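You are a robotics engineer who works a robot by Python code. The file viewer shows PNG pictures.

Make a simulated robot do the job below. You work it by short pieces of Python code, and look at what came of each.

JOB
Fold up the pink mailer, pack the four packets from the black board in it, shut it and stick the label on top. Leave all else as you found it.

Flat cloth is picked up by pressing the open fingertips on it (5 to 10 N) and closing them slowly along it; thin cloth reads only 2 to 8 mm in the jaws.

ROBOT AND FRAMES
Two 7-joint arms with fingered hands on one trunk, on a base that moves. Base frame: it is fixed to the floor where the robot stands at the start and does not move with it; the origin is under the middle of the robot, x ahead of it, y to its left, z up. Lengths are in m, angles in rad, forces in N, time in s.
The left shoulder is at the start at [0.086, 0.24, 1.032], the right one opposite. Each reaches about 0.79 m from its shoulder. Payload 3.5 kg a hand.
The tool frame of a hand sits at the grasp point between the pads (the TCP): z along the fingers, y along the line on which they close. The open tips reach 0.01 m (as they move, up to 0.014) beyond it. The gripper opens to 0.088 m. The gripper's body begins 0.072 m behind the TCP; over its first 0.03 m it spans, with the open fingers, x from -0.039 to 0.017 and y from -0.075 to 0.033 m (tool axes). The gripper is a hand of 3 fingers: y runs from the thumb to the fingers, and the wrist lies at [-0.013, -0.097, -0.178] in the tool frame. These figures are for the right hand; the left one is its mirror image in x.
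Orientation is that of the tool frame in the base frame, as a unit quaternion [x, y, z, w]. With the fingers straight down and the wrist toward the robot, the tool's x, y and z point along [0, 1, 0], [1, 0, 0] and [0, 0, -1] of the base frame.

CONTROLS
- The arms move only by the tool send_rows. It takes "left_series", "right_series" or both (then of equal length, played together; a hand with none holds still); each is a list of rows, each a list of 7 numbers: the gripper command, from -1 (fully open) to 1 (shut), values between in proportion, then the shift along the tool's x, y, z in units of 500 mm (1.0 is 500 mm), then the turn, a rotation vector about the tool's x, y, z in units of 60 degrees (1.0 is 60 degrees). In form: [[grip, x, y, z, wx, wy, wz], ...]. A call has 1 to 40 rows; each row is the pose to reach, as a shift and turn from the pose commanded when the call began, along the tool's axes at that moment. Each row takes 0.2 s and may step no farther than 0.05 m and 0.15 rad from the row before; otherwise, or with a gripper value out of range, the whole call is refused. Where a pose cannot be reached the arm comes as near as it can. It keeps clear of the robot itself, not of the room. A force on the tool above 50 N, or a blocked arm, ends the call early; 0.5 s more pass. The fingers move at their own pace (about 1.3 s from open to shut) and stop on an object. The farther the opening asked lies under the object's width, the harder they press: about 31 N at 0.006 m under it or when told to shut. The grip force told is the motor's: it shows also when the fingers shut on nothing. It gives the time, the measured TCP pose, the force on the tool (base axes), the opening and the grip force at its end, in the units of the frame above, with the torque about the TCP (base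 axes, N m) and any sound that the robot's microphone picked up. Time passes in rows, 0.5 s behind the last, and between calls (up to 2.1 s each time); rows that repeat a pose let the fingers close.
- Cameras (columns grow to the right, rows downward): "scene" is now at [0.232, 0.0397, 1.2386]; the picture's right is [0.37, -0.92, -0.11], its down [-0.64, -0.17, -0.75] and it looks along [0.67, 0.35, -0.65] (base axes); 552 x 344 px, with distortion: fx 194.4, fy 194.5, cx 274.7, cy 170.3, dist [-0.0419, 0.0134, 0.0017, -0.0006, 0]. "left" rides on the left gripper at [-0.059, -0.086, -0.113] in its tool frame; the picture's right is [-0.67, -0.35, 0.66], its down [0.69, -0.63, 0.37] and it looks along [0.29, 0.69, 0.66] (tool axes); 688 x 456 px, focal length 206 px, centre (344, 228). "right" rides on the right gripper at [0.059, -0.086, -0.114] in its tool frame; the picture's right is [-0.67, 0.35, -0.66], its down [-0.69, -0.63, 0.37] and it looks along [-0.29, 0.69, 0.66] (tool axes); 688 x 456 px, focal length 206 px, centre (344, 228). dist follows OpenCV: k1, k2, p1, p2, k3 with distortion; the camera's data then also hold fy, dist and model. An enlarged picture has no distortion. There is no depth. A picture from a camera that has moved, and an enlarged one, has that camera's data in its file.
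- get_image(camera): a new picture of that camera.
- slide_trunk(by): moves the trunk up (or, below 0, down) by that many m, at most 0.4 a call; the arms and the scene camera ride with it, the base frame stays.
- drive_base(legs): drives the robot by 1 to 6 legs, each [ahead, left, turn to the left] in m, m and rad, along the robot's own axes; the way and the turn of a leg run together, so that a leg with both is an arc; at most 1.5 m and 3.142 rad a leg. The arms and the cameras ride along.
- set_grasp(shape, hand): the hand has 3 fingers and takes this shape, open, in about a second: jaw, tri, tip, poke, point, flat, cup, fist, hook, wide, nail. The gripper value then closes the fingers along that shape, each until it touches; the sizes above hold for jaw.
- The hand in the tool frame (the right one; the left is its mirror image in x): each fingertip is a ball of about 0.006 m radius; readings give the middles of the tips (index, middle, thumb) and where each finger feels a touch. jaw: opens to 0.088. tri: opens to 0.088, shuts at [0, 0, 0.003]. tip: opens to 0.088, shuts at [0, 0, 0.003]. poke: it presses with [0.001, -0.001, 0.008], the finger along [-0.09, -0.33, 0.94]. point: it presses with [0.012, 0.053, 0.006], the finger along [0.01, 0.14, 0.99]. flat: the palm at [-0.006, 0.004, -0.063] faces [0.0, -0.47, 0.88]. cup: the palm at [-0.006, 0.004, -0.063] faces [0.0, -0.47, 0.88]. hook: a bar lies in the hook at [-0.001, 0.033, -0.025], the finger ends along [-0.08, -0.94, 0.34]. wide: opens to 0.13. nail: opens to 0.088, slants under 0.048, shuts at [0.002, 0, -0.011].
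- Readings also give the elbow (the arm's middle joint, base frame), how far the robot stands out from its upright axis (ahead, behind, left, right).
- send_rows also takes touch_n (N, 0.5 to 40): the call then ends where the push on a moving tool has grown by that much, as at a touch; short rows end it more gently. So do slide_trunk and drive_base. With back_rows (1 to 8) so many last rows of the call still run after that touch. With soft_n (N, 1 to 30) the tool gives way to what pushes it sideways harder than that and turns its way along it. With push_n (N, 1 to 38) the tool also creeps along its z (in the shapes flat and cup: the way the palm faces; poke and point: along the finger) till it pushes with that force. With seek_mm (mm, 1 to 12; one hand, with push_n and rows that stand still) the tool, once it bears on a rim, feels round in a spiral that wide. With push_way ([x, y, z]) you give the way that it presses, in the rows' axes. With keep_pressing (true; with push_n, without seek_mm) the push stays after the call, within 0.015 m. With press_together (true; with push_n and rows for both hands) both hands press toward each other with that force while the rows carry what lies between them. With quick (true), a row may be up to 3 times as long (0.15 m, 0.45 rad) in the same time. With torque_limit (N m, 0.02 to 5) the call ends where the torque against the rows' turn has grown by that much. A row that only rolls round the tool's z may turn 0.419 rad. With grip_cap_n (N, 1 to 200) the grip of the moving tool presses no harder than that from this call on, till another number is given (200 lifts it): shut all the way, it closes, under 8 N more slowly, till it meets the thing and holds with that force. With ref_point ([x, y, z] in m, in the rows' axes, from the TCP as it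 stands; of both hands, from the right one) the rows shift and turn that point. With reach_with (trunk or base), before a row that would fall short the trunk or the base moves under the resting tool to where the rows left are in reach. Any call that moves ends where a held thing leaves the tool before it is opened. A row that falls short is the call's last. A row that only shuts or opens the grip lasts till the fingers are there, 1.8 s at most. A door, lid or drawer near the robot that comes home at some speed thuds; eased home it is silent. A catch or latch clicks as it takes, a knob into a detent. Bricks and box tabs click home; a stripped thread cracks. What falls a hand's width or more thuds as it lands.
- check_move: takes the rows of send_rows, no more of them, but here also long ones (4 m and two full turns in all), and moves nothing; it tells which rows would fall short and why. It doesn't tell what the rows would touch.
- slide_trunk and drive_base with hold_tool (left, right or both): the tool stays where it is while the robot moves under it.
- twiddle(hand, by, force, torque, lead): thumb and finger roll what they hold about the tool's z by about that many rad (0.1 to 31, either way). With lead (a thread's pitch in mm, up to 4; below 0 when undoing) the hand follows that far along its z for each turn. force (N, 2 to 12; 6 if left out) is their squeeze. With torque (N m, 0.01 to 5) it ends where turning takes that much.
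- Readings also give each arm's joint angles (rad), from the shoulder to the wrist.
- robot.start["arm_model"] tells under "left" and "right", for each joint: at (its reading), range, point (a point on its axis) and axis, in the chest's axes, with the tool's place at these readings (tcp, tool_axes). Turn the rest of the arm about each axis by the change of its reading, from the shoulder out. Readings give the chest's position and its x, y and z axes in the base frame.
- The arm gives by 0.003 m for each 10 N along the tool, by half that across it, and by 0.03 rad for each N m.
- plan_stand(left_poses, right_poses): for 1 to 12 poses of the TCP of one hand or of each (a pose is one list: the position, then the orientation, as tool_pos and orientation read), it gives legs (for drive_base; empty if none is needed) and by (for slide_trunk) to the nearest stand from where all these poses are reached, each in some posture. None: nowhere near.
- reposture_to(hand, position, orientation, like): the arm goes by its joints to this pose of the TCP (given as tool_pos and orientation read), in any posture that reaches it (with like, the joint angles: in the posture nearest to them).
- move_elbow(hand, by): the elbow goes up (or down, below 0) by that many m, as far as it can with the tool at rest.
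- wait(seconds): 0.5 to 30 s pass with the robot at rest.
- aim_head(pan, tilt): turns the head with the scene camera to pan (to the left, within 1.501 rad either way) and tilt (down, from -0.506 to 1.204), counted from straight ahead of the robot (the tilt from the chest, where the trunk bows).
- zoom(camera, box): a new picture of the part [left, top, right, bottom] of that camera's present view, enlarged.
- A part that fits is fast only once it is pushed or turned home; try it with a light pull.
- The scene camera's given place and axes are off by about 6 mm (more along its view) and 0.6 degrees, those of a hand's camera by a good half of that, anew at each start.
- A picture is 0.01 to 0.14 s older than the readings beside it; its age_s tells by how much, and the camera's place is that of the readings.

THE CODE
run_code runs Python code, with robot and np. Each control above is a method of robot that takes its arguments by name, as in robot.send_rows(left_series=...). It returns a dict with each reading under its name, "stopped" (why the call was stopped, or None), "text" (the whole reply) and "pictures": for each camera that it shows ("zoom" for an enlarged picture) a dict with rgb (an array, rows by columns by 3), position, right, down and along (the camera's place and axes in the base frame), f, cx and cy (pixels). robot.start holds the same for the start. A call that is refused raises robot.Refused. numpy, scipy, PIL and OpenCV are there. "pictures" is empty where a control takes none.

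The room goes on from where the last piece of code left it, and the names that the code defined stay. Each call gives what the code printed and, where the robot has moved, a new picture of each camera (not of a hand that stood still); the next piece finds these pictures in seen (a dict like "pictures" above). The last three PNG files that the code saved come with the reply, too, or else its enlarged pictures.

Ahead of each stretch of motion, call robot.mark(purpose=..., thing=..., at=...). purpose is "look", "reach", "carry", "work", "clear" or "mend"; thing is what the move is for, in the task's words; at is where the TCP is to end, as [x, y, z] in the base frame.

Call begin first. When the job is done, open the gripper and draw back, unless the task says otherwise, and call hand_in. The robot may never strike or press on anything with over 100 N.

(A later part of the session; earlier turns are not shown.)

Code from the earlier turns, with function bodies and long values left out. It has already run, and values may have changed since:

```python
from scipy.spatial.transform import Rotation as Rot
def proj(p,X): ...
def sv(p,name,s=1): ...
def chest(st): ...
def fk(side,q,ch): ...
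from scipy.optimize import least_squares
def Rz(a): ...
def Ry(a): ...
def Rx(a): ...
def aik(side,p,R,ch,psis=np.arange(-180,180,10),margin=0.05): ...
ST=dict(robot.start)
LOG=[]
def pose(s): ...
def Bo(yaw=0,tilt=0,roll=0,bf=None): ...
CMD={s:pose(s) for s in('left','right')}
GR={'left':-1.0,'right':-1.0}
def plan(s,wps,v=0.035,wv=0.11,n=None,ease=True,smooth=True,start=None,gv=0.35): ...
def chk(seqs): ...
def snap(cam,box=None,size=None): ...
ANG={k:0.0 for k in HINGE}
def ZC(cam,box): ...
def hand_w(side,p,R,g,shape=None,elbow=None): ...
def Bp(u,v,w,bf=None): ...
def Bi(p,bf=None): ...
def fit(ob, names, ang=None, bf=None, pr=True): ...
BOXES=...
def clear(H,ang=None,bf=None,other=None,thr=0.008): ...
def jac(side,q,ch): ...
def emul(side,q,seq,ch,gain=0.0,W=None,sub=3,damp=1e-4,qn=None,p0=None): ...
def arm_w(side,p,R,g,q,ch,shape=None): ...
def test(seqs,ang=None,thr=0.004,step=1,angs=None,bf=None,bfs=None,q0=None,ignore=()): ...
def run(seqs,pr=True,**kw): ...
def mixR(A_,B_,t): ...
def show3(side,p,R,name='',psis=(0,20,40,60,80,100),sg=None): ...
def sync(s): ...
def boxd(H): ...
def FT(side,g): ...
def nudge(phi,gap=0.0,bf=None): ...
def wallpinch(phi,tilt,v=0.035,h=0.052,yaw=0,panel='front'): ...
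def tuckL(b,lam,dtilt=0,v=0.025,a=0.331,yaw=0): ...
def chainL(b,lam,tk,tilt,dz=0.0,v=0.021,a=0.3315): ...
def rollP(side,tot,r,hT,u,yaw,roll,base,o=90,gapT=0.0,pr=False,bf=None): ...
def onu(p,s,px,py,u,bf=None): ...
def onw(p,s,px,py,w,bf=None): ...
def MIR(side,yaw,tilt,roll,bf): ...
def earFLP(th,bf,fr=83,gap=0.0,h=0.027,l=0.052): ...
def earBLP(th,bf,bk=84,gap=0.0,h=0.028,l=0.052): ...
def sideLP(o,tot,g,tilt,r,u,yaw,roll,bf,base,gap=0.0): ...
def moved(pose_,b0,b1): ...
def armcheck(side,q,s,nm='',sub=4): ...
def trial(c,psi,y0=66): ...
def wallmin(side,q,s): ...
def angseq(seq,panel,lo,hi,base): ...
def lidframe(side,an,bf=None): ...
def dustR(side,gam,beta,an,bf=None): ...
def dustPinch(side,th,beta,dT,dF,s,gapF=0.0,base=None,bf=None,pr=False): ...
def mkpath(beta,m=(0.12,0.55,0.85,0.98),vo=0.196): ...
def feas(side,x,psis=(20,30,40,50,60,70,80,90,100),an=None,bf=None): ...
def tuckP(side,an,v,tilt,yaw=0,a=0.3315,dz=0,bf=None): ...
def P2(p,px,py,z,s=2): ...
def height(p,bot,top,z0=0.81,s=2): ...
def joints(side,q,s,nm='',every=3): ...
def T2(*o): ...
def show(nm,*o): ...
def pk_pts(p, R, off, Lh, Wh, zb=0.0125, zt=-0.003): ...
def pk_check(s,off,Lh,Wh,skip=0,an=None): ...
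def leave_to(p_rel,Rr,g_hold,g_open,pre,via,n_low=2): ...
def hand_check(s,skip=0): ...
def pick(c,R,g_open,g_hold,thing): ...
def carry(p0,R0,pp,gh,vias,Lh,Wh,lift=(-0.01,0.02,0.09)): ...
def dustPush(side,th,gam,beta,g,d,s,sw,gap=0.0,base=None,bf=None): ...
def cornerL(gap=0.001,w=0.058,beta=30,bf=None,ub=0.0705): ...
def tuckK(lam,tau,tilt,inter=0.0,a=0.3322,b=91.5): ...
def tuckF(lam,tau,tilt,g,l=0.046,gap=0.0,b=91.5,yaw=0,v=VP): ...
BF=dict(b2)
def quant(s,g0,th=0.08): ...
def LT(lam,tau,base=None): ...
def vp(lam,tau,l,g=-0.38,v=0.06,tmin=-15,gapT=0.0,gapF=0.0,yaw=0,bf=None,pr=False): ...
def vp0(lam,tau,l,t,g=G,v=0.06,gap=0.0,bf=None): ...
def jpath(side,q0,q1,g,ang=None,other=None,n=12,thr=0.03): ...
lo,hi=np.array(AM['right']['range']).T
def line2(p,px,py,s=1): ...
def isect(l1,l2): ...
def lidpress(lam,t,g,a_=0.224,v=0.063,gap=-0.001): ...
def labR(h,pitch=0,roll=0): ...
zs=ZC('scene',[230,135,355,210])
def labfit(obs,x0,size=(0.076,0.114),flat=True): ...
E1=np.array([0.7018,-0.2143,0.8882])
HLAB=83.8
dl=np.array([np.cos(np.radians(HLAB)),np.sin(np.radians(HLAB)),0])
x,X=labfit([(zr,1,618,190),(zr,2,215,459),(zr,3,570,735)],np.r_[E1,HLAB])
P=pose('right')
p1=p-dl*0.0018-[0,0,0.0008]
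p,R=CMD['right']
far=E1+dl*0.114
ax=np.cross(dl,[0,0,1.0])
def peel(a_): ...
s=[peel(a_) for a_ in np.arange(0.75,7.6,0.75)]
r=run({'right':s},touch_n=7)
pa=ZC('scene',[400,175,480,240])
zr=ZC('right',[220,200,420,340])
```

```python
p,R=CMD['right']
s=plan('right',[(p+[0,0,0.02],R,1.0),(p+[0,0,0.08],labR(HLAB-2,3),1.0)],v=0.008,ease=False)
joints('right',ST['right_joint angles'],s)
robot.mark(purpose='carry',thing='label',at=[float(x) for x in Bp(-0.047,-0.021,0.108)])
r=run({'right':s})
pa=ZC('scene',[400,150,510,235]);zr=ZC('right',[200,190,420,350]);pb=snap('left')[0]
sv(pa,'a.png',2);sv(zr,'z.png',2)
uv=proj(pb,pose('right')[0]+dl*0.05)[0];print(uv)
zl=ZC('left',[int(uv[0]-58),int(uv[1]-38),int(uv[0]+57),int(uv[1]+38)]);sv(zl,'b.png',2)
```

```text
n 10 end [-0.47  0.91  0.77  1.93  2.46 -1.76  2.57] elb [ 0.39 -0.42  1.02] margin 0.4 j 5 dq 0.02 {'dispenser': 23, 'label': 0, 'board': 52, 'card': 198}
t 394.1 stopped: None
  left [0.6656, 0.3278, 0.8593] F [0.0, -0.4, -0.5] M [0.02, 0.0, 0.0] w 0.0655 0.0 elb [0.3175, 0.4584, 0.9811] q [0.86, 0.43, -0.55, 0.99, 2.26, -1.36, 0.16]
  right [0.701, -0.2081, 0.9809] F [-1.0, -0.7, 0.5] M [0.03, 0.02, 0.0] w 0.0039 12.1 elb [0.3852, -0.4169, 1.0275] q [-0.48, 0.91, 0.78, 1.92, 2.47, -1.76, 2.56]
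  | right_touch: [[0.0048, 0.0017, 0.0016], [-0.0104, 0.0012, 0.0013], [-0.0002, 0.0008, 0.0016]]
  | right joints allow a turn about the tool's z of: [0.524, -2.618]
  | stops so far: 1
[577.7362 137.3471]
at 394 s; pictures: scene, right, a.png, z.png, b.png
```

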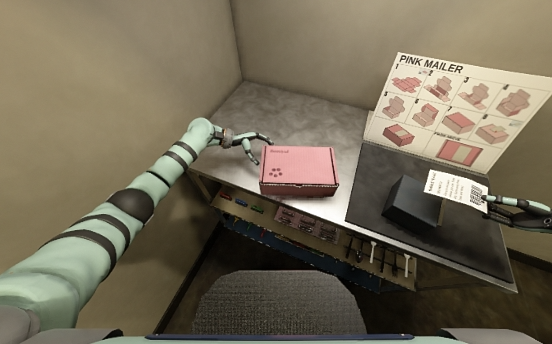

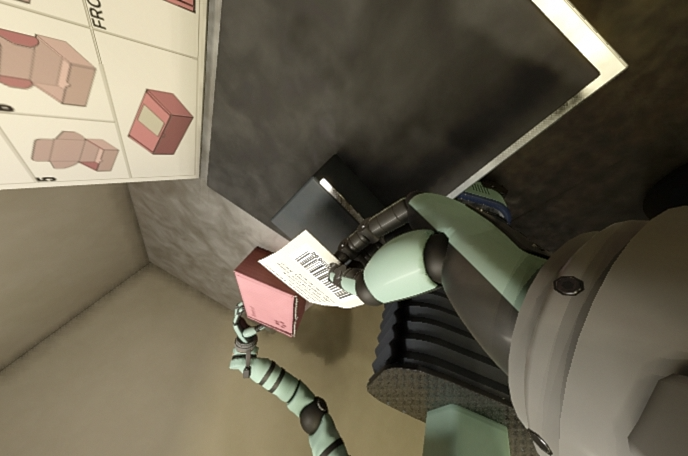

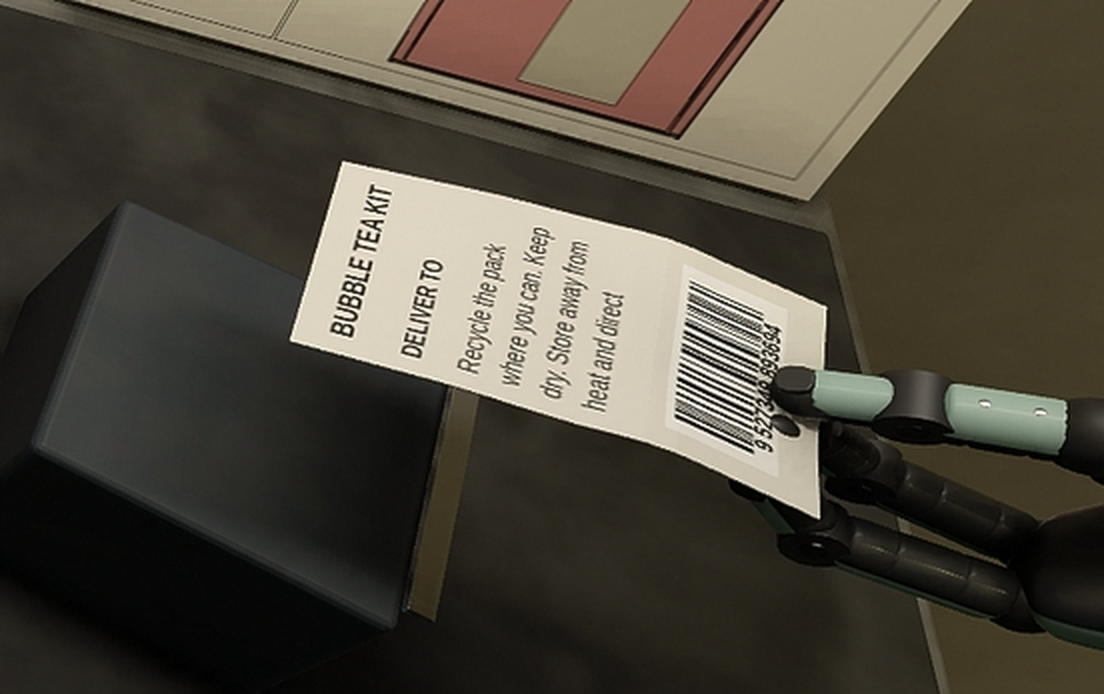

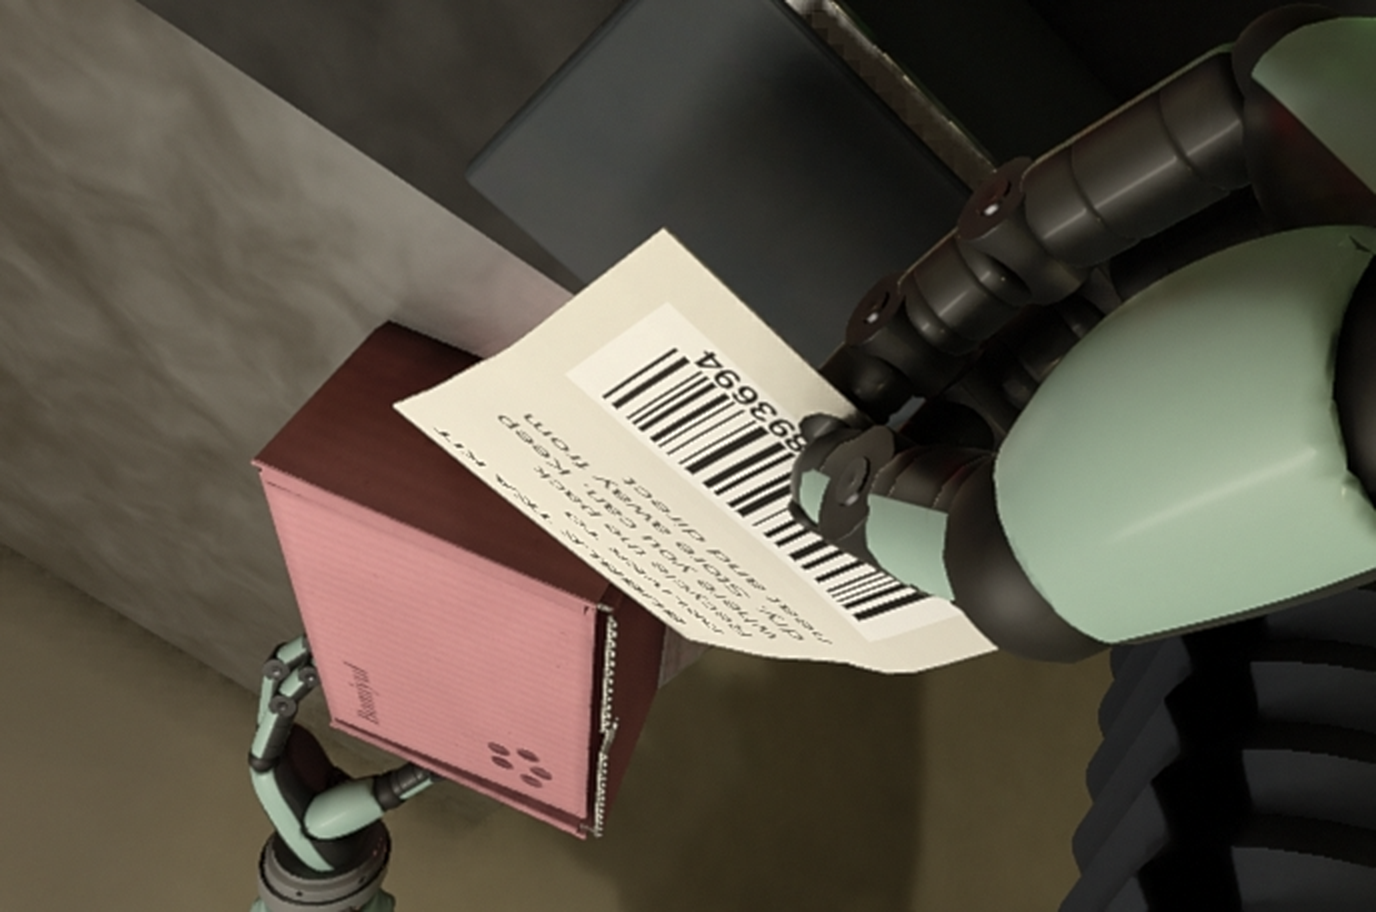

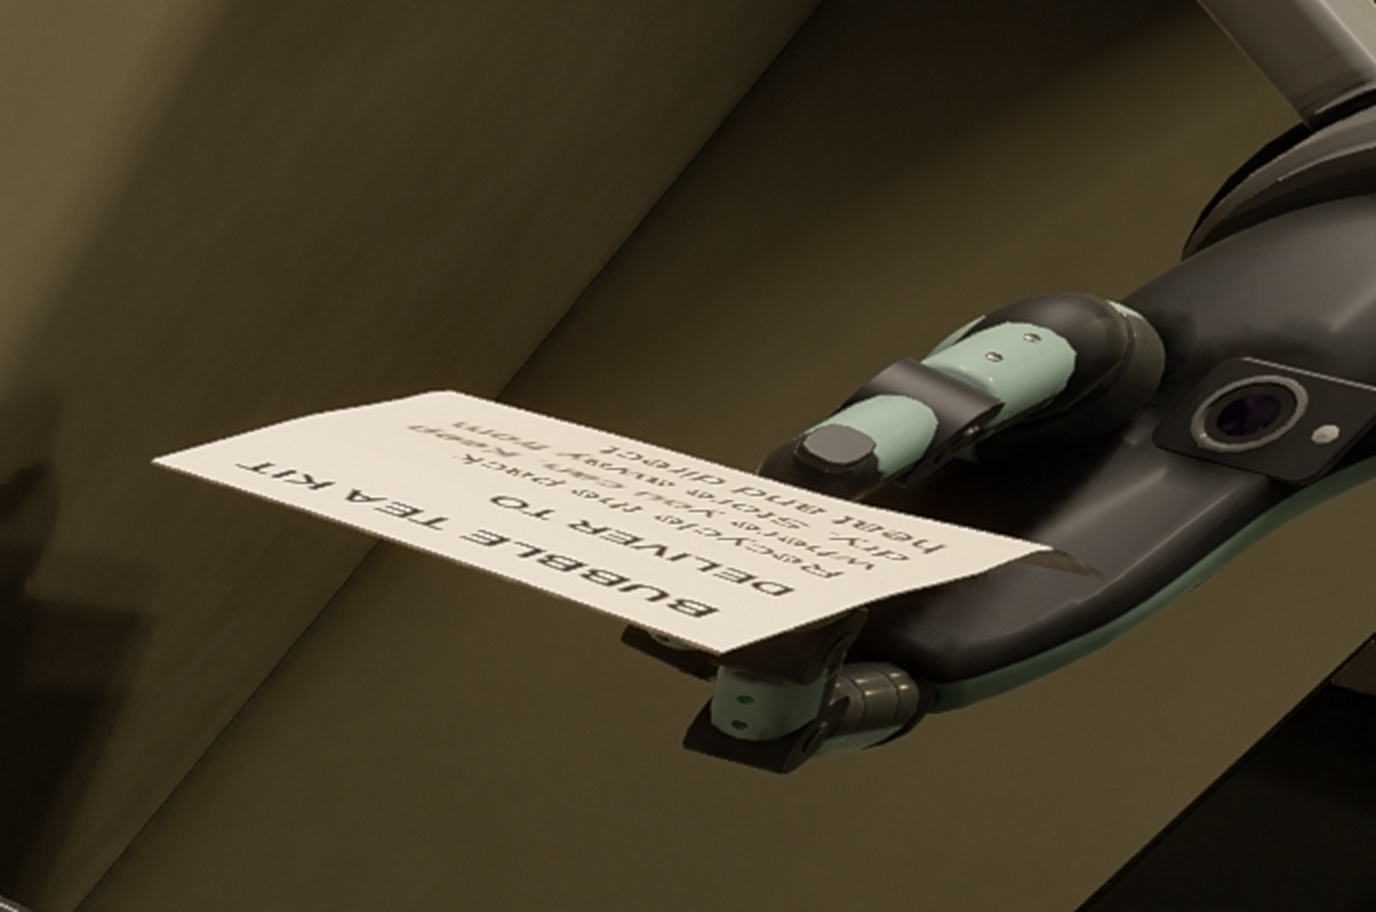

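```python
def labpts(x):
    # x: end centre (tool), yaw, pitch, roll, h1, h2 (deg, + = droop); returns (4,2,3) in the tool frame: stations x (near/left, far/right)
    R=Ry(x[3])@Rx(-x[4])@Rz(x[5]);p=np.array(x[:3]);out=[];a_=0
    for k in range(4):
        out.append([p+R@[-0.038,0,0],p+R@[0.038,0,0]])
        if k in(1,2): a_+=x[5+k]
        p=p+R@np.array([0,np.sin(np.radians(a_)),np.cos(np.radians(a_))])*0.038
    return np.array(out)
def labfit3(obs,x0,P):
    def f(x):
        X=labpts(x)@P[1].T+P[0]
        return np.concatenate([w*(proj(p,X[k,j])[0]-[(px+.5)/2-.5,(py+.5)/2-.5])/p['f']*np.linalg.norm(X[k,j]-p['position'])*1000 for p,w,k,j,px,py in obs])
    s=least_squares(f,x0,x_scale=[.001]*3+[1]*5);print(s.x.round(4),np.linalg.norm(s.fun.reshape(-1,2),axis=1).round(1));return s.x
P=pose('right')
oS=[(pa,.7,0,0,819,519),(pa,.7,0,1,826,306),(pa,.7,1,1,673,240),(pa,.7,1,0,655,444),(pa,.7,3,1,343,161),(pa,.7,3,0,290,341)]
oR=[(zr,1,0,1,664,228),(zr,1,1,1,500,355),(zr,1,1,0,893,673),(zr,1,3,1,393,405),(zr,1,3,0,690,641)]
oL=[(zl,.4,3,1,151,460),(zl,.4,3,0,720,652),(zl,.4,1,1,447,390),(zl,.4,1,0,1048,548),(zl,.4,2,1,305,416),(zl,.4,2,0,905,592),(zl,.4,0,0,1100,574)]
x0=np.array([0,0,-0.008,0,0,0,10,5.])
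xs=labfit3(oS+oR+oL,x0,P);xr=labfit3(oR,xs,P);labfit3(oS,xs,P)
print(labpts(xs).round(4).tolist());print(labpts(xr).round(4).tolist());print(Rx(10).round(2),Ry(10).round(2))
```

```text
[ 0.0024 -0.0006 -0.0052 -1.8977 -4.6604  0.6843 18.1308  0.6826] [1.1 0.7 0.2 1.8 1.5 1.4 2.  1.6 1.5 0.9 0.9 1.1 2.  1.5 0.3 1.2 0.3 1.1]
[ 0.0009  0.0004 -0.0057 -1.5938 -6.6232 -0.3014 12.0903 16.4761] [0.2 0.4 0.3 0.3 0.3]
[-0.0009 -0.004  -0.0032 -1.939  -5.908   1.3345 18.925  -0.0008] [1.  0.3 0.7 1.1 0.6 1.1]
[[[-0.0355, -0.0011, -0.0065], [0.0404, -0.0002, -0.0039]], [[-0.0368, -0.0042, 0.0313], [0.0392, -0.0033, 0.0339]], [[-0.0382, 0.0047, 0.0683], [0.0378, 0.0056, 0.0708]], [[-0.0395, 0.014, 0.1051], [0.0364, 0.0149, 0.1077]]]
[[[-0.0371, 0.0006, -0.0067], [0.0389, 0.0002, -0.0046]], [[-0.0382, -0.0038, 0.031], [0.0378, -0.0042, 0.0331]], [[-0.0392, -0.0002, 0.0688], [0.0368, -0.0006, 0.0709]], [[-0.04, 0.014, 0.1041], [0.0359, 0.0136, 0.1062]]]
[[ 1.    0.    0.  ]
 [ 0.    0.98 -0.17]
 [ 0.    0.17  0.98]] [[ 0.98  0.    0.17]
 [ 0.    1.    0.  ]
 [-0.17  0.    0.98]]
at 394 s; pictures: none, as the robot has not moved
```

```python
ob=[(zs,2,'lid',0.1465,0.1005,0.0,316,113),(zs,2,'lid',0.1465,-0.1005,0.0,876,126),(zs,2,'lid',0.28,-0.1005,0.0,918,451),(zs,2,'lid',0.28,0.1005,0.0,292,430),
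(zs,2,'front',-0.147,0.111,0.0015,264,449),(zs,2,'front',-0.147,-0.111,0.0015,948,470),(zs,2,'front',-0.069,0.114,0,272,538),(zs,2,'front',-0.069,-0.114,0,902,559),(zs,2,'back',0.1465,0.114,0,286,106),(zs,2,'back',0.1465,-0.114,0,905,120)]
a,b=fit(ob,['x','y','yaw','front','back','lid'])
ANG.update(a);BF.update(b)
LIDC=[P2(zs,*q,z_) for q,z_ in[((316,113),0.8805),((876,126),0.8805),((918,451),0.8765),((292,430),0.8765)]];print(Bi(np.array(LIDC)).round(4))
print('logo right end',Bi(P2(zs,514,160,0.88)).round(3),'dots',Bi(P2(zs,461,358,0.878)).round(3))
from scipy.optimize import minimize
def lidw(u): return 0.0805-(0.066-u)*0.03
KH=4*0.019/np.radians(19.0)
def shape2(th,wT,uT=-0.045):
    # hand pitch th, TCP height wT -> hinge angles, far edge (du,w)
    a1=np.radians(th-5.0);t=np.radians(th)
    p0=np.array([-0.0055*np.cos(t),wT+0.0055*np.sin(t)]);p1=p0+0.038*np.array([np.cos(a1),-np.sin(a1)])
    def pts(h):
        a2=a1+h[0];a3=a2+h[1];p2=p1+0.038*np.array([np.cos(a2),-np.sin(a2)]);return p2,p2+0.038*np.array([np.cos(a3),-np.sin(a3)])
    def En(h):
        p2,p3=pts(h);return 100*(0.5*KH*(h@h)+(p1[1]+p2[1])/2+(p2[1]+p3[1])/2)
    cons=[{'type':'ineq','fun':lambda h,i=i:100*(pts(h)[i][1]-lidw(uT+pts(h)[i][0])-0.0005)} for i in(0,1)]
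    h=minimize(En,[0,0],constraints=cons,method='SLSQP').x;p2,p3=pts(h)
    return np.degrees([a1,a1+h[0],a1+h[0]+h[1]]),p1,p2,p3
for th,wT in[(3,0.2),(8,0.125),(8,0.113),(12,0.112),(18,0.11),(24,0.107),(30,0.103),(35,0.1),(30,0.107)]:
    an_,p1,p2,p3=shape2(th,wT);uT=0.056-p3[0]
    Pz=(Bp(uT,-0.021,wT),labR(BF['yaw']-1.8,th),0.95)
    print(th,wT,an_.round(1),'h',[round(q[1]-lidw(uT+q[0]),4) for q in(p1,p2,p3)],'reach',p3[0].round(4),'uT',round(uT,4),clear(hand_w('right',*Pz),ANG,thr=0.012))
```

```text
{'front': 83.7, 'back': 91.9, 'lid': 91.0} {'c': array([0.672, 0.214, 0.8  ]), 'yaw': np.float64(25.8394)} res mm [2.9 3.  2.8 2.1 0.4 1.1 0.  0.5 1.8 2.4]
[[ 0.0657  0.1033  0.0805]
 [ 0.0663 -0.1034  0.0805]
 [-0.0693 -0.1021  0.0765]
 [-0.0688  0.1023  0.0765]]
logo right end [0.046 0.03  0.08 ] dots [-0.039  0.047  0.078]
3 0.2 [-2.  16.1 20.6] h [np.float64(0.1236), np.float64(0.1119), np.float64(0.0975)] reach 0.1046 uT -0.0486 {}
8 0.125 [ 3.  20.6 24.9] h [np.float64(0.0457), np.float64(0.0312), np.float64(0.0142)] reach 0.1025 uT -0.0465 {}
8 0.113 [ 3.  20.6 24.9] h [np.float64(0.0337), np.float64(0.0192), np.float64(0.0022)] reach 0.1025 uT -0.0465 {'index1-front': 3, 'index2-front': 3, 'middle1-front': 1, 'middle2-front': 1, 'index1-lid': 11, 'index2-lid': 11, 'middle1-lid': 10, 'middle2-lid': 10, 'index1-tuck': 11, 'index2-tuck': 11, 'middle1-tuck': 10, 'middle2-tuck': 10}
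12 0.112 [ 7.  20.3 22.5] h [np.float64(0.0304), np.float64(0.0162), np.float64(0.0006)] reach 0.1031 uT -0.0471 {'index1-front': 4, 'index2-front': 4, 'middle1-front': 2, 'middle2-front': 2, 'middle1-lid': 12, 'middle2-lid': 12, 'middle1-tuck': 12, 'middle2-tuck': 12}
18 0.11 [13.  18.1 16.1] h [np.float64(0.0251), np.float64(0.0122), np.float64(0.0006)] reach 0.1044 uT -0.0484 {'index1-front': 5, 'index2-front': 5, 'middle1-front': 4, 'middle2-front': 4}
24 0.107 [19.  15.4  9. ] h [np.float64(0.0189), np.float64(0.0077), np.float64(0.0006)] reach 0.1051 uT -0.0491 {'index1-front': 6, 'index2-front': 6, 'middle1-front': 5, 'middle2-front': 5}
30 0.103 [25.  12.3  1.2] h [np.float64(0.0117), np.float64(0.0025), np.float64(0.0006)] reach 0.1048 uT -0.0488 {'index1-front': 6, 'index2-front': 6, 'middle1-front': 5, 'middle2-front': 5}
35 0.1 [30.   6.8 -1.7] h [np.float64(0.0062), np.float64(0.0006), np.float64(0.0006)] reach 0.1041 uT -0.0481 {'index1-front': 6, 'index2-front': 5, 'middle1-front': 6, 'middle2-front': 4, 'middle2-lid': 12, 'middle2-tuck': 12}
30 0.107 [25.  14.8  4.9] h [np.float64(0.0157), np.float64(0.0049), np.float64(0.0006)] reach 0.1043 uT -0.0483 {'index1-front': 9, 'index2-front': 9, 'middle1-front': 9, 'middle2-front': 9}
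at 394 s; pictures: none, as the robot has not moved
```

```python
ch=chest(ST);qR=np.array(ST['right_joint angles']);qL=np.array(ST['left_joint angles'])
HB=BF['yaw']-1.8;VT=-0.0207
def labP(th,wT,uT=-0.0487,dv=0.0,dh=0.0): return (Bp(uT,VT-0.0017+dv,wT),labR(HB+dh,th),1.0)
low=[labP(15,0.135),labP(20,0.117),labP(30,0.104),labP(36,0.099)]
for xm in(0.73,0.76):
  for zm in(0.99,1.02):
    wp=[(np.array([xm-0.005,-0.10,zm]),labR(68,6),1.0),(np.array([xm-0.01,0.04,zm]),labR(48,10),1.0),(Bp(-0.035,-0.04,0.16),labR(HB+6,14),1.0),low[0]]
    s=plan('right',wp,v=0.03,wv=0.08)
    q=joints('right',qR,s,f'{xm} {zm}');q=joints('right',q,low,'   low')
GL=0.15
def dab(u,h=0.0,v=VT,yaw=-86,g=GL):
    R=Bo(yaw,0,0);return (Bp(u,v,lidw(u)+0.001+0.0085+h),R,g)
pL,RL=CMD['left']
wl=[(pL+Bp(0.008,0.008,0.025)-Bp(0,0,0),RL,GR['left']),(pL+Bp(0.008,0.005,0.07)-Bp(0,0,0),mixR(RL,dab(0)[1],0.25),GR['left']),dab(0.04,0.055,v=0.06)]
sl_=quant(plan('left',wl,v=0.02,wv=0.08),GR['left'])
print(np.degrees(np.linalg.norm(Rot.from_matrix(RL@dab(0)[1].T).as_rotvec())),len(sl_))
q=armcheck('left',qL,sl_,'hover');q=armcheck('left',q,[dab(0.038,0.02),dab(0.038),dab(-0.04)],'dabs')
Q=test({'left':sl_},ang=ANG,thr=0.01)
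```

```text
0.73 0.99 n 16 end [-0.01 -0.4  -0.3   2.23 -0.36 -1.79  3.  ] elb [ 0.3  -0.04  0.89] margin 0.0 j 2 dq 0.66 {'dispenser': 66, 'label': 60, 'board': 76, 'card': 197}
   low n 4 end [ 0.77 -0.4   0.4   2.19 -0.59 -2.38  3.  ] elb [0.46 0.05 0.95] margin 0.0 j 2 dq 0.39 {'dispenser': 153, 'label': 181, 'board': 116, 'card': 262}
0.73 1.02 n 17 end [-0.02 -0.4  -0.3   2.23 -0.36 -1.79  3.  ] elb [ 0.3  -0.04  0.89] margin 0.0 j 2 dq 0.87 {'dispenser': 61, 'label': 63, 'board': 52, 'card': 197}
   low n 4 end [ 0.77 -0.4   0.4   2.19 -0.59 -2.38  3.  ] elb [0.46 0.05 0.95] margin 0.0 j 2 dq 0.39 {'dispenser': 153, 'label': 181, 'board': 116, 'card': 262}
0.76 0.99 n 17 end [-0.01 -0.4  -0.3   2.23 -0.36 -1.79  3.  ] elb [ 0.3  -0.04  0.89] margin 0.0 j 2 dq 0.81 {'dispenser': 67, 'label': 60, 'board': 70, 'card': 169}
   low n 4 end [ 0.77 -0.4   0.4   2.19 -0.59 -2.38  3.  ] elb [0.46 0.05 0.95] margin 0.0 j 2 dq 0.39 {'dispenser': 153, 'label': 181, 'board': 116, 'card': 262}
0.76 1.02 n 18 end [-0.02 -0.4  -0.3   2.23 -0.36 -1.79  3.  ] elb [ 0.3  -0.04  0.89] margin 0.0 j 2 dq 0.92 {'dispenser': 70, 'label': 63, 'board': 48, 'card': 170}
   low n 4 end [ 0.77 -0.4   0.4   2.19 -0.59 -2.38  3.  ] elb [0.46 0.05 0.95] margin 0.0 j 2 dq 0.39 {'dispenser': 153, 'label': 181, 'board': 116, 'card': 262}
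76.3286109819619 20
   hover [ 1.16  0.45 -0.71  1.35  1.88 -1.6  -0.18] elb [0.38 0.46 1.06] margin 0.57 5 wall (np.float64(0.084), 'forearm', 5) table 0.087 dq 0.04
   dabs [ 1.05  0.32 -0.86  1.55  1.6  -1.45  0.02] elb [0.37 0.42 1.01] margin 0.61 2 wall (np.float64(0.151), 'forearm', 2) table 0.181 dq 0.42
near: {'l:index2-back': (-1, 0), 'l:middle2-back': (3, 0), 'l:index2-lid': (4, 0)}
  left n 20 end q [ 1.17  0.45 -0.71  1.36  1.88 -1.6  -0.17] elbow [0.38 0.46 1.06] limit margin 0.58 j 5 max dq 0.04 elb zmin 0.98
at 394 s; pictures: none, as the robot has not moved
```

```python
WT=np.array([-.013,-.097,-.178])
def byw(w,h,th,ro=0): R=labR(h,th,ro);return (np.array(w)-R@WT,R,1.0)
print((CMD['right'][0]+CMD['right'][1]@WT).round(3),[(x[0]+x[1]@WT).round(3) for x in low])
for x in(low[0],low[-1]): show3('right',x[0],x[1],'place',(40,60,80,100,120))
import itertools,time
t0=time.time();res=[]
for thm,zw,hm,xw in itertools.product((-25,-40,-55),(1.0,1.04),(45,60),(0.66,0.70)):
    wp=[byw([xw,-0.27,zw+0.03],hm+16,thm*0.65),byw([xw,-0.14,zw],hm,thm),byw([xw-0.06,0.0,zw+0.04],hm-14,thm*0.55),labP(6,0.165,-0.04,-0.02,6),low[0]]
    s=plan('right',wp,v=0.035,wv=0.1)+low[1:]
    Q=emul('right',qR,s,ch,sub=2);m=np.minimum(Q-lo,hi-Q);E=np.array([fk('right',q,ch)[2][3] for q in Q])
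    res.append((round(m.min(),2),m.min(0).argmin()+1,thm,zw,hm,xw,len(s),'dq',np.abs(np.diff(Q[:-3],axis=0)).max().round(2),'q6',Q[:,5].max().round(2),'ez',E[:,2].min().round(2),Q[-1].round(2)))
print(time.time()-t0)
for r_ in sorted(res,key=lambda x:-x[0])[:16]: print(*r_)
```

```text
[ 0.664 -0.375  1.087] [array([0.499, 0.125, 1.075]), array([0.51 , 0.13 , 1.069]), array([0.536, 0.141, 1.077]), array([0.553, 0.149, 1.082])]
place
    40 [ 0.7   0.36 -0.82  2.21  1.17 -2.61 -0.94] elbow [ 0.56 -0.12  0.93]
    40 [ 0.7   0.36 -0.82  2.21  2.17  2.61  0.06] elbow [ 0.56 -0.12  0.93]
    60 [ 0.95  0.55 -1.03  2.21  1.31 -2.45 -0.73] elbow [ 0.62 -0.12  1.  ]
    60 [ 0.95  0.55 -1.03  2.21  2.56  2.45  0.52] elbow [ 0.62 -0.12  1.  ]
    80 [ 1.24  0.67 -1.29  2.21  1.36 -2.19 -0.61] elbow [ 0.66 -0.12  1.07]
    100 [ 1.57  0.71 -1.59  2.21  1.36 -1.89 -0.53] elbow [ 0.67 -0.09  1.16]
    120 [ 1.89  0.66 -1.88  2.21  1.34 -1.58 -0.45] elbow [ 0.65 -0.06  1.23]
    120 [ 1.89  0.66 -1.88  2.21 -2.74  1.58  1.76] elbow [ 0.65 -0.06  1.23]
place
    40 [ 0.77  0.35 -0.7   2.03  1.72 -2.77 -0.77] elbow [ 0.57 -0.1   0.95]
    40 [ 0.77  0.35 -0.7   2.03  2.44  2.77 -0.05] elbow [ 0.57 -0.1   0.95]
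    60 [ 0.98  0.55 -0.93  2.03  1.66 -2.35 -0.84] elbow [ 0.63 -0.12  1.01]
    80 [ 1.25  0.69 -1.21  2.03  1.64 -1.98 -0.88] elbow [ 0.66 -0.12  1.08]
    80 [ 1.25  0.69 -1.21  2.03 -2.81  1.98  0.96] elbow [ 0.66 -0.12  1.08]
    100 [ 1.56  0.75 -1.54  2.03  1.63 -1.62 -0.9 ] elbow [ 0.67 -0.1   1.16]
    100 [ 1.56  0.75 -1.54  2.03 -2.47  1.62  1.28] elbow [ 0.67 -0.1   1.16]
    120 [ 1.87  0.71 -1.87  2.03  1.63 -1.26 -0.92] elbow [ 0.65 -0.07  1.23]
    120 [ 1.87  0.71 -1.87  2.03 -2.21  1.26  1.52] elbow [ 0.65 -0.07  1.23]
3.151947021484375
0.0 2 -25 1.0 45 0.66 22 dq 0.26 q6 -1.08 ez 0.86 [ 0.75 -0.4   0.4   2.16 -0.54 -2.38  3.  ]
0.0 2 -25 1.0 45 0.7 23 dq 0.26 q6 -1.03 ez 0.87 [ 0.75 -0.4   0.4   2.16 -0.54 -2.38  3.  ]
0.0 2 -25 1.0 60 0.66 22 dq 0.27 q6 -1.18 ez 0.86 [ 0.75 -0.4   0.4   2.16 -0.54 -2.38  3.  ]
0.0 2 -25 1.0 60 0.7 22 dq 0.28 q6 -1.13 ez 0.87 [ 0.75 -0.4   0.4   2.16 -0.54 -2.38  3.  ]
0.0 2 -25 1.04 45 0.66 22 dq 0.31 q6 -1.13 ez 0.87 [ 0.75 -0.4   0.4   2.16 -0.54 -2.38  3.  ]
0.0 2 -25 1.04 45 0.7 23 dq 0.32 q6 -1.08 ez 0.88 [ 0.75 -0.4   0.4   2.16 -0.54 -2.38  3.  ]
0.0 2 -25 1.04 60 0.66 22 dq 0.36 q6 -1.15 ez 0.87 [ 0.75 -0.4   0.4   2.16 -0.54 -2.38  3.  ]
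0.0 2 -25 1.04 60 0.7 22 dq 0.36 q6 -1.11 ez 0.88 [ 0.75 -0.4   0.4   2.16 -0.54 -2.38  3.  ]
0.0 2 -40 1.0 45 0.66 26 dq 0.25 q6 -0.97 ez 0.86 [ 0.75 -0.4   0.4   2.16 -0.54 -2.38  3.  ]
0.0 2 -40 1.0 45 0.7 26 dq 0.27 q6 -0.91 ez 0.87 [ 0.75 -0.4   0.4   2.16 -0.54 -2.38  3.  ]
0.0 2 -40 1.0 60 0.66 25 dq 0.29 q6 -1.07 ez 0.86 [ 0.75 -0.4   0.4   2.16 -0.54 -2.38  3.  ]
0.0 2 -40 1.0 60 0.7 25 dq 0.29 q6 -1.03 ez 0.87 [ 0.75 -0.4   0.4   2.16 -0.54 -2.38  3.  ]
0.0 2 -40 1.04 45 0.66 26 dq 0.23 q6 -0.96 ez 0.87 [ 0.75 -0.4   0.4   2.16 -0.54 -2.38  3.  ]
0.0 2 -40 1.04 45 0.7 26 dq 0.23 q6 -0.93 ez 0.88 [ 0.75 -0.4   0.4   2.16 -0.54 -2.38  3.  ]
0.0 2 -40 1.04 60 0.66 25 dq 0.27 q6 -1.03 ez 0.87 [ 0.75 -0.4   0.4   2.16 -0.54 -2.38  3.  ]
0.0 2 -40 1.04 60 0.7 25 dq 0.28 q6 -0.98 ez 0.88 [ 0.75 -0.4   0.4   2.16 -0.54 -2.38  3.  ]
at 394 s; pictures: none, as the robot has not moved
```

```python
hov=labP(10,0.165,-0.045,-0.01,3)
q1=[q for a_,q,e in aik('right',hov[0],hov[1],ch,(90,),margin=0.0) if q[5]<0][0];print(q1.round(2))
for t in np.linspace(0,1,9):
    q=qR+(q1-qR)*t;p,R,_,_=jac('right',q,ch);H=arm_w('right',p,R,1,q,ch);pts=fk('right',q,ch)[2]
    print(round(t,2),p.round(3),'wrist',(p+R@WT).round(2),'elb',pts[3].round(2),'z',R[:,2].round(2),'y',R[:,1].round(2),boxd(H))
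def rotlen(s,R0): 
    Rs=[R0]+[x[1] for x in s];return np.degrees(sum(np.linalg.norm(Rot.from_matrix(b@a.T).as_rotvec()) for a,b in zip(Rs[:-1],Rs[1:])))
rng=np.random.default_rng(0)
Q0={sw:[q for a_,q,e in aik('right',*CMD['right'],ch,(sw,),margin=0.0) if q[5]<0][0] for sw in(100,120,135)};Q0[0]=qR
for k,q in Q0.items(): print(k,q.round(2),fk('right',q,ch)[2][3].round(2))
res=[];t0=time.time()
while time.time()-t0<40:
    sw=rng.choice(list(Q0));th=rng.uniform(-85,-10);xw=rng.uniform(0.64,0.72);zw=rng.uniform(0.98,1.1);h1=rng.uniform(60,100);h2=rng.uniform(35,75);h3=rng.uniform(15,45);f1=rng.uniform(.5,1);f3=rng.uniform(.4,1)
    par=(xw,zw,th,h1,h2,h3,f1,f3)
    def mkwp(par):
        xw,zw,th,h1,h2,h3,f1,f3=par
        return [byw([xw,-0.28,(zw*2+1.087)/3],h1,th*f1),byw([xw,-0.14,zw],h2,th),byw([xw-0.06,0.0,(zw*2+1.09)/3],h3,th*f3),hov,low[0]]
    s=plan('right',mkwp(par),v=0.04,wv=0.12)
    Q=emul('right',Q0[sw],s+low[1:],ch,sub=2);m=np.minimum(Q-lo,hi-Q);E=np.array([fk('right',q,ch)[2][3] for q in Q])
    if m.min()>0.05: res.append((round(rotlen(s,CMD['right'][1])),sw,round(m.min(),2),np.round(par,2),len(s),'dq',np.abs(np.diff(Q[:-3],axis=0)).max().round(2),'q6',Q[:,5].max().round(2),'ez',E[:,2].min().round(2),Q[-1].round(2)))
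print(len(res))
for sw in Q0:
    for r_ in sorted([x for x in res if x[1]==sw],key=lambda x:x[0])[:5]: print(*r_)
```

```text
[ 1.4   0.77 -1.4   2.3   1.32 -2.08 -0.61]
0.0 [ 0.698 -0.21   0.982] wrist [ 0.66 -0.38  1.09] elb [ 0.38 -0.42  1.03] z [ 0.14  0.99 -0.05] y [-0.   -0.05 -1.  ] {'dispenser': 81, 'label': 62, 'board': 122, 'card': 208}
0.12 [ 0.684 -0.123  0.946] wrist [ 0.69 -0.29  1.06] elb [ 0.43 -0.39  0.99] z [-0.32  0.94 -0.14] y [ 0.35 -0.03 -0.94] {'dispenser': 25, 'label': 23, 'board': 87, 'card': 199}
0.25 [ 0.659 -0.047  0.922] wrist [ 0.71 -0.2   1.05] elb [ 0.49 -0.35  0.97] z [-0.66  0.66 -0.35] y [ 0.62  0.21 -0.76] {'dispenser': 9, 'label': 19, 'board': 71, 'card': 194}
0.38 [0.637 0.01  0.906] wrist [ 0.71 -0.1   1.06] elb [ 0.54 -0.31  0.97] z [-0.73  0.26 -0.64] y [ 0.64  0.57 -0.51] {'dispenser': 63, 'label': 67, 'board': 63, 'card': 190}
0.5 [0.625 0.052 0.897] wrist [ 0.68 -0.02  1.08] elb [ 0.58 -0.27  0.98] z [-0.46 -0.12 -0.88] y [ 0.37  0.87 -0.31] {'dispenser': 61, 'label': 54, 'board': 63, 'card': 208}
0.62 [0.629 0.085 0.898] wrist [0.64 0.05 1.1 ] elb [ 0.62 -0.22  1.  ] z [ 0.04 -0.3  -0.95] y [-0.07  0.95 -0.3 ] {'dispenser': 61, 'label': 53, 'board': 84, 'card': 243}
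0.75 [0.643 0.117 0.913] wrist [0.59 0.09 1.11] elb [ 0.65 -0.18  1.04] z [ 0.56 -0.21 -0.8 ] y [-0.44  0.75 -0.51] {'dispenser': 90, 'label': 88, 'board': 118, 'card': 229}
0.88 [0.656 0.15  0.942] wrist [0.55 0.11 1.11] elb [ 0.68 -0.14  1.08] z [ 0.87  0.08 -0.48] y [-0.48  0.34 -0.81] {'dispenser': 137, 'label': 135, 'board': 157, 'card': 207}
1.0 [0.662 0.18  0.978] wrist [0.52 0.12 1.1 ] elb [ 0.69 -0.11  1.14] z [ 0.88  0.45 -0.17] y [-0.15 -0.08 -0.98] {'dispenser': 185, 'label': 187, 'board': 174, 'card': 197}
Traceback (most recent call last):
  File "code285", line 9, in <module>
    Q0={sw:[q for a_,q,e in aik('right',*CMD['right'],ch,(sw,),margin=0.0) if q[5]<0][0] for sw in(100,120,135)};Q0[0]=qR
           ~~~~~~~~~~~~~~~~~~~~~~~~~~~~~~~~~~~~~~~~~~~~~~~~~~~~~~~~~~~~~~~~~~~~~~~~~~^^^
IndexError: list index out of range
at 394 s; pictures: none, as the robot has not moved
```

```python
AX=np.array([0,.602,.799]);AX/=np.linalg.norm(AX)
def carry(par,n=40,end=None,sg=-1):
    end=end or hov;xw,zw,thm,hm=par
    p0,R0=CMD['right'];w0=p0+R0@WT;w1=end[0]+end[1]@WT
    he=np.degrees(np.arctan2(end[1][1,2],end[1][0,2]));the=-np.degrees(np.arcsin(end[1][2,2]))
    h0=np.degrees(np.arctan2(R0[1,2],R0[0,2]));th0=-np.degrees(np.arcsin(R0[2,2]))
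    x=np.arange(1,n+1)/n;a_=0.06;vv=1/(1-a_);x=np.where(x<a_,vv*x*x/(2*a_),np.where(x>1-a_,1-vv*(1-x)**2/(2*a_),vv*(x-a_/2)))
    out=[]
    for t in x:
        b_=4*t*(1-t);w=w0+(w1-w0)*t;mid=(w0+w1)/2;w=w+b_*np.array([xw-mid[0],0,zw-mid[2]])
        R=labR(h0+(he-h0)*t+b_*hm,th0+(the-th0)*t+b_*thm)@Rot.from_rotvec(AX*sg*2*np.pi*t).as_matrix()
        out.append((w-R@WT,R,1.0))
    return out
def labclear(x):
    # lowest possible label points: straight, or drooping by gravity
    pts=[]
    for dr in(0,0.03):
        for sx in(-.038,0,.038):
            for sz in(.05,.108): pts.append(x[0]+x[1]@[sx,0,sz]-[0,0,dr*(sz/.108)**2*np.sqrt(max(0,1-x[1][2,2]**2))])
    P=np.array(pts);o={k:(np.linalg.norm(np.maximum(np.abs((P-c)@Rz(y))-h,0),axis=1)).min() for k,(c,y,h) in BOXES.items() if k!='label'}
    o['box']=np.linalg.norm(np.maximum(np.abs(Bi(P)-[0,0,.04])-[.079,.115,.042],0),axis=1).min();return o
BOXES.pop('label',None)
res=[]
for sg in(-1,1):
  for par in itertools.product((0.66,0.70),(1.13,1.17),(-10,0,10),(-15,0,15)):
    s=carry(par,sg=sg);sl2=plan('right',low,start=s[-1][:2],v=0.01,wv=0.05)
    Q=emul('right',qR,s+sl2,ch,sub=2);m=np.minimum(Q-lo,hi-Q);E=np.array([fk('right',q,ch)[2][3] for q in Q])
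    if m.min()>0.02:
        lc=[labclear(x) for x in s];B=[boxd(arm_w('right',*x,qq,ch)) for x,qq in zip(s+sl2,Q)]
        res.append((round(m.min(),2),m.min(0).argmin()+1,sg,par,round(rotlen(s,CMD['right'][1])),{k:int(1000*min(c[k] for c in lc)) for k in lc[0]},min(b['dispenser'] for b in B),Q[-1].round(2),E[-1].round(2)))
for r_ in sorted(res,key=lambda x:-x[0])[:20]: print(*r_)
```

```text
0.13 4 -1 (0.7, 1.13, -10, -15) 333 {'dispenser': 58, 'board': 35, 'card': 52, 'box': 34} 24 [ 0.89  0.52 -0.89  2.08  1.67 -2.48 -0.78] [ 0.63 -0.11  0.99]
0.13 4 -1 (0.7, 1.13, 0, -15) 327 {'dispenser': 27, 'board': 12, 'card': 77, 'box': 33} 31 [ 0.92  0.53 -0.92  2.09  1.66 -2.43 -0.78] [ 0.63 -0.11  1.  ]
0.13 4 -1 (0.7, 1.13, 10, -15) 323 {'dispenser': 0, 'board': 0, 'card': 101, 'box': 26} 28 [ 0.91  0.53 -0.91  2.09  1.67 -2.45 -0.78] [ 0.63 -0.11  0.99]
0.12 4 -1 (0.7, 1.17, -10, -15) 333 {'dispenser': 59, 'board': 72, 'card': 52, 'box': 34} 37 [ 0.94  0.55 -0.94  2.09  1.66 -2.4  -0.79] [ 0.64 -0.12  1.  ]
0.12 4 -1 (0.7, 1.17, 0, -15) 327 {'dispenser': 27, 'board': 49, 'card': 77, 'box': 34} 36 [ 0.93  0.55 -0.93  2.09  1.66 -2.41 -0.79] [ 0.63 -0.11  1.  ]
0.12 4 -1 (0.7, 1.17, 10, -15) 323 {'dispenser': 0, 'board': 33, 'card': 101, 'box': 32} 26 [ 0.9   0.52 -0.9   2.08  1.67 -2.46 -0.78] [ 0.63 -0.11  0.99]
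0.11 6 -1 (0.7, 1.17, 0, 0) 325 {'dispenser': 35, 'board': 49, 'card': 82, 'box': 34} 11 [ 0.77  0.39 -0.75  2.08  1.73 -2.75 -0.72] [ 0.59 -0.1   0.95]
0.09 4 -1 (0.66, 1.13, 10, 0) 321 {'dispenser': 0, 'board': 0, 'card': 133, 'box': 21} 13 [ 0.78  0.4  -0.76  2.08  1.72 -2.73 -0.73] [ 0.59 -0.11  0.95]
0.08 4 -1 (0.66, 1.13, -10, -15) 333 {'dispenser': 52, 'board': 35, 'card': 86, 'box': 34} 26 [ 0.9   0.52 -0.9   2.08  1.67 -2.46 -0.78] [ 0.63 -0.11  0.99]
0.08 4 -1 (0.66, 1.13, 0, -15) 327 {'dispenser': 15, 'board': 12, 'card': 107, 'box': 31} 33 [ 0.93  0.54 -0.93  2.09  1.66 -2.42 -0.79] [ 0.63 -0.11  1.  ]
0.08 4 -1 (0.66, 1.13, 10, -15) 323 {'dispenser': 0, 'board': 0, 'card': 128, 'box': 24} 31 [ 0.92  0.53 -0.92  2.09  1.66 -2.44 -0.78] [ 0.63 -0.11  1.  ]
0.08 6 -1 (0.7, 1.13, 10, 0) 321 {'dispenser': 0, 'board': 0, 'card': 104, 'box': 22} 12 [ 0.76  0.38 -0.74  2.08  1.74 -2.77 -0.72] [ 0.59 -0.1   0.95]
0.07 6 -1 (0.66, 1.13, 0, 0) 325 {'dispenser': 25, 'board': 12, 'card': 113, 'box': 30} 13 [ 0.75  0.37 -0.74  2.08  1.74 -2.78 -0.71] [ 0.59 -0.1   0.95]
0.07 4 -1 (0.66, 1.17, -10, 0) 331 {'dispenser': 59, 'board': 72, 'card': 94, 'box': 34} 13 [ 0.77  0.39 -0.75  2.08  1.73 -2.75 -0.72] [ 0.59 -0.1   0.95]
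0.07 4 -1 (0.66, 1.17, 0, 0) 325 {'dispenser': 31, 'board': 49, 'card': 113, 'box': 34} 13 [ 0.79  0.41 -0.78  2.08  1.71 -2.69 -0.74] [ 0.6  -0.11  0.96]
0.07 4 -1 (0.66, 1.17, 10, 0) 321 {'dispenser': 0, 'board': 33, 'card': 133, 'box': 29} 15 [ 0.77  0.39 -0.75  2.08  1.73 -2.74 -0.73] [ 0.59 -0.1   0.95]
0.07 6 -1 (0.7, 1.17, 10, 0) 321 {'dispenser': 0, 'board': 33, 'card': 104, 'box': 29} 13 [ 0.75  0.37 -0.74  2.08  1.74 -2.79 -0.71] [ 0.59 -0.1   0.95]
0.06 4 -1 (0.66, 1.17, -10, -15) 333 {'dispenser': 59, 'board': 72, 'card': 86, 'box': 34} 41 [ 0.95  0.56 -0.95  2.09  1.65 -2.38 -0.79] [ 0.64 -0.12  1.01]
0.06 4 -1 (0.66, 1.17, 0, -15) 327 {'dispenser': 17, 'board': 49, 'card': 107, 'box': 34} 38 [ 0.94  0.55 -0.94  2.09  1.66 -2.39 -0.79] [ 0.64 -0.12  1.  ]
0.06 4 -1 (0.66, 1.17, 10, -15) 323 {'dispenser': 0, 'board': 33, 'card': 128, 'box': 31} 27 [ 0.91  0.52 -0.9   2.09  1.67 -2.46 -0.78] [ 0.63 -0.11  0.99]
at 394 s; pictures: none, as the robot has not moved
```

```python
res=[]
for par in itertools.product((0.66,0.68),(1.17,1.19),(-10,-18),(-22,-30,-38)):
    s=carry(par,n=46);sl2=plan('right',low,start=s[-1][:2],v=0.01,wv=0.05)
    Q=emul('right',qR,s+sl2,ch,sub=2);m=np.minimum(Q-lo,hi-Q);E=np.array([fk('right',q,ch)[2][3] for q in Q])
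    lc=[labclear(x) for x in s];B=[boxd(arm_w('right',*x,qq,ch)) for x,qq in zip(s+sl2,Q)]
    res.append((round(m.min(),2),m.min(0).argmin()+1,par,round(rotlen(s,CMD['right'][1])),{k:int(1000*min(c[k] for c in lc)) for k in lc[0]},min(b['dispenser'] for b in B),min(b['card'] for b in B),Q[-1].round(2),E[-1].round(2),np.abs(np.diff(Q,axis=0)).max().round(2)))
for r_ in sorted(res,key=lambda x:-x[0]): print(*r_)
```

```text
0.09 4 (0.68, 1.17, -10, -22) 335 {'dispenser': 59, 'board': 72, 'card': 69, 'box': 34} 57 118 [ 1.    0.59 -1.    2.09  1.64 -2.3  -0.8 ] [ 0.65 -0.12  1.02] 0.09
0.09 4 (0.68, 1.17, -10, -30) 338 {'dispenser': 58, 'board': 72, 'card': 73, 'box': 34} 71 107 [ 1.04  0.62 -1.05  2.09  1.64 -2.24 -0.8 ] [ 0.65 -0.12  1.03] 0.1
0.09 4 (0.68, 1.17, -10, -38) 342 {'dispenser': 50, 'board': 72, 'card': 79, 'box': 34} 78 100 [ 1.06  0.63 -1.07  2.09  1.63 -2.2  -0.81] [ 0.66 -0.12  1.04] 0.12
0.09 4 (0.68, 1.17, -18, -22) 342 {'dispenser': 59, 'board': 94, 'card': 50, 'box': 34} 54 108 [ 0.99  0.59 -0.99  2.09  1.65 -2.31 -0.8 ] [ 0.64 -0.12  1.02] 0.1
0.09 4 (0.68, 1.17, -18, -30) 345 {'dispenser': 59, 'board': 94, 'card': 52, 'box': 34} 70 96 [ 1.04  0.62 -1.05  2.09  1.64 -2.24 -0.8 ] [ 0.65 -0.12  1.03] 0.09
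0.09 4 (0.68, 1.17, -18, -38) 349 {'dispenser': 59, 'board': 94, 'card': 56, 'box': 34} 78 88 [ 1.07  0.63 -1.08  2.09  1.63 -2.2  -0.81] [ 0.66 -0.12  1.04] 0.11
0.08 4 (0.68, 1.19, -10, -22) 335 {'dispenser': 59, 'board': 90, 'card': 69, 'box': 34} 60 118 [ 1.01  0.6  -1.02  2.09  1.64 -2.28 -0.8 ] [ 0.65 -0.12  1.02] 0.09
0.08 4 (0.68, 1.19, -10, -30) 338 {'dispenser': 59, 'board': 90, 'card': 73, 'box': 34} 73 107 [ 1.05  0.62 -1.06  2.09  1.63 -2.23 -0.8 ] [ 0.65 -0.12  1.03] 0.1
0.08 4 (0.68, 1.19, -10, -38) 342 {'dispenser': 57, 'board': 90, 'card': 79, 'box': 34} 79 100 [ 1.07  0.63 -1.08  2.09  1.63 -2.2  -0.81] [ 0.66 -0.12  1.04] 0.12
0.08 4 (0.68, 1.19, -18, -22) 342 {'dispenser': 60, 'board': 112, 'card': 50, 'box': 34} 61 108 [ 1.01  0.6  -1.02  2.09  1.64 -2.28 -0.8 ] [ 0.65 -0.12  1.02] 0.1
0.08 4 (0.68, 1.19, -18, -30) 345 {'dispenser': 60, 'board': 112, 'card': 52, 'box': 34} 76 96 [ 1.05  0.63 -1.06  2.09  1.63 -2.22 -0.81] [ 0.66 -0.12  1.04] 0.09
0.08 4 (0.68, 1.19, -18, -38) 349 {'dispenser': 60, 'board': 112, 'card': 56, 'box': 34} 79 88 [ 1.08  0.64 -1.09  2.09  1.63 -2.18 -0.81] [ 0.66 -0.12  1.04] 0.12
0.06 4 (0.66, 1.17, -10, -22) 335 {'dispenser': 54, 'board': 72, 'card': 86, 'box': 34} 58 138 [ 1.    0.59 -1.01  2.09  1.64 -2.29 -0.8 ] [ 0.65 -0.12  1.02] 0.09
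0.06 4 (0.66, 1.17, -18, -22) 342 {'dispenser': 59, 'board': 94, 'card': 68, 'box': 34} 56 127 [ 0.99  0.59 -1.    2.09  1.64 -2.31 -0.8 ] [ 0.65 -0.12  1.02] 0.1
0.05 4 (0.66, 1.17, -10, -30) 338 {'dispenser': 43, 'board': 72, 'card': 89, 'box': 34} 71 127 [ 1.04  0.62 -1.05  2.09  1.64 -2.24 -0.8 ] [ 0.65 -0.12  1.03] 0.11
0.05 4 (0.66, 1.17, -10, -38) 342 {'dispenser': 34, 'board': 72, 'card': 94, 'box': 34} 78 119 [ 1.06  0.63 -1.07  2.09  1.63 -2.21 -0.81] [ 0.66 -0.12  1.04] 0.13
0.05 4 (0.66, 1.17, -18, -30) 345 {'dispenser': 59, 'board': 94, 'card': 70, 'box': 34} 71 116 [ 1.04  0.62 -1.05  2.09  1.64 -2.24 -0.8 ] [ 0.65 -0.12  1.03] 0.1
0.05 4 (0.66, 1.17, -18, -38) 349 {'dispenser': 59, 'board': 94, 'card': 76, 'box': 34} 78 107 [ 1.07  0.63 -1.08  2.09  1.63 -2.2  -0.81] [ 0.66 -0.12  1.04] 0.12
0.05 4 (0.66, 1.19, -10, -22) 335 {'dispenser': 59, 'board': 90, 'card': 86, 'box': 34} 62 138 [ 1.01  0.6  -1.02  2.09  1.64 -2.28 -0.8 ] [ 0.65 -0.12  1.02] 0.09
0.05 4 (0.66, 1.19, -10, -30) 338 {'dispenser': 51, 'board': 90, 'card': 89, 'box': 34} 73 127 [ 1.05  0.62 -1.06  2.09  1.63 -2.23 -0.8 ] [ 0.65 -0.12  1.03] 0.11
0.05 4 (0.66, 1.19, -18, -22) 342 {'dispenser': 60, 'board': 112, 'card': 68, 'box': 34} 63 127 [ 1.02  0.6  -1.02  2.09  1.64 -2.27 -0.8 ] [ 0.65 -0.12  1.03] 0.09
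0.05 4 (0.66, 1.19, -18, -30) 345 {'dispenser': 60, 'board': 112, 'card': 70, 'box': 34} 77 116 [ 1.06  0.63 -1.07  2.09  1.63 -2.21 -0.81] [ 0.66 -0.12  1.04] 0.11
0.04 4 (0.66, 1.19, -10, -38) 342 {'dispenser': 43, 'board': 90, 'card': 94, 'box': 34} 79 119 [ 1.06  0.63 -1.07  2.09  1.63 -2.2  -0.81] [ 0.66 -0.12  1.04] 0.13
0.04 4 (0.66, 1.19, -18, -38) 349 {'dispenser': 60, 'board': 112, 'card': 76, 'box': 34} 79 107 [ 1.08  0.64 -1.09  2.09  1.63 -2.18 -0.81] [ 0.66 -0.12  1.04] 0.13
at 394 s; pictures: none, as the robot has not moved
```

```python
sC=carry((0.68,1.19,-10,-30),n=48)
prev=CMD['right'];mx=0;mp=0
for x in sC: mx=max(mx,np.linalg.norm(Rot.from_matrix(x[1]@prev[1].T).as_rotvec()));mp=max(mp,np.linalg.norm(x[0]-prev[0]));prev=x
print(mx,mp,np.degrees(np.linalg.norm(Rot.from_matrix(sC[23][1]@CMD['right'][1].T).as_rotvec())),np.degrees(np.linalg.norm(Rot.from_matrix(sC[-1][1]@sC[23][1].T).as_rotvec())))
Qc=emul('right',qR,sC,ch,sub=2);print(Qc[23].round(2),fk('right',Qc[23],ch)[2][3].round(2))
r=chk({'right':sC[:24]});assert 'every row' in r['text'] and mx<0.149
robot.mark(purpose='carry',thing='label',at=[float(x) for x in low[-1][0]])
r=run({'right':sC[:24]})
zr=ZC('right',[200,190,420,350]);sv(zr,'z.png',2)
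```

```text
0.15570454793889893 0.02367567847183868 146.61780559570605 178.3075674082257
[ 0.32  0.94  0.28  2.25  1.28 -1.78  1.06] [ 0.56 -0.32  1.  ]
check: 24 every row is in reach
right fingertips at the last pose, as now bent (base frame): [[0.813, -0.055, 1.054], [0.82, -0.069, 1.054], [0.808, -0.063, 1.052]]
Traceback (most recent call last):
  File "code288", line 6, in <module>
    r=chk({'right':sC[:24]});assert 'every row' in r['text'] and mx<0.149
                                    ^^^^^^^^^^^^^^^^^^^^^^^^^^^^^^^^^^^^^
AssertionError
at 394 s; pictures: scene
```

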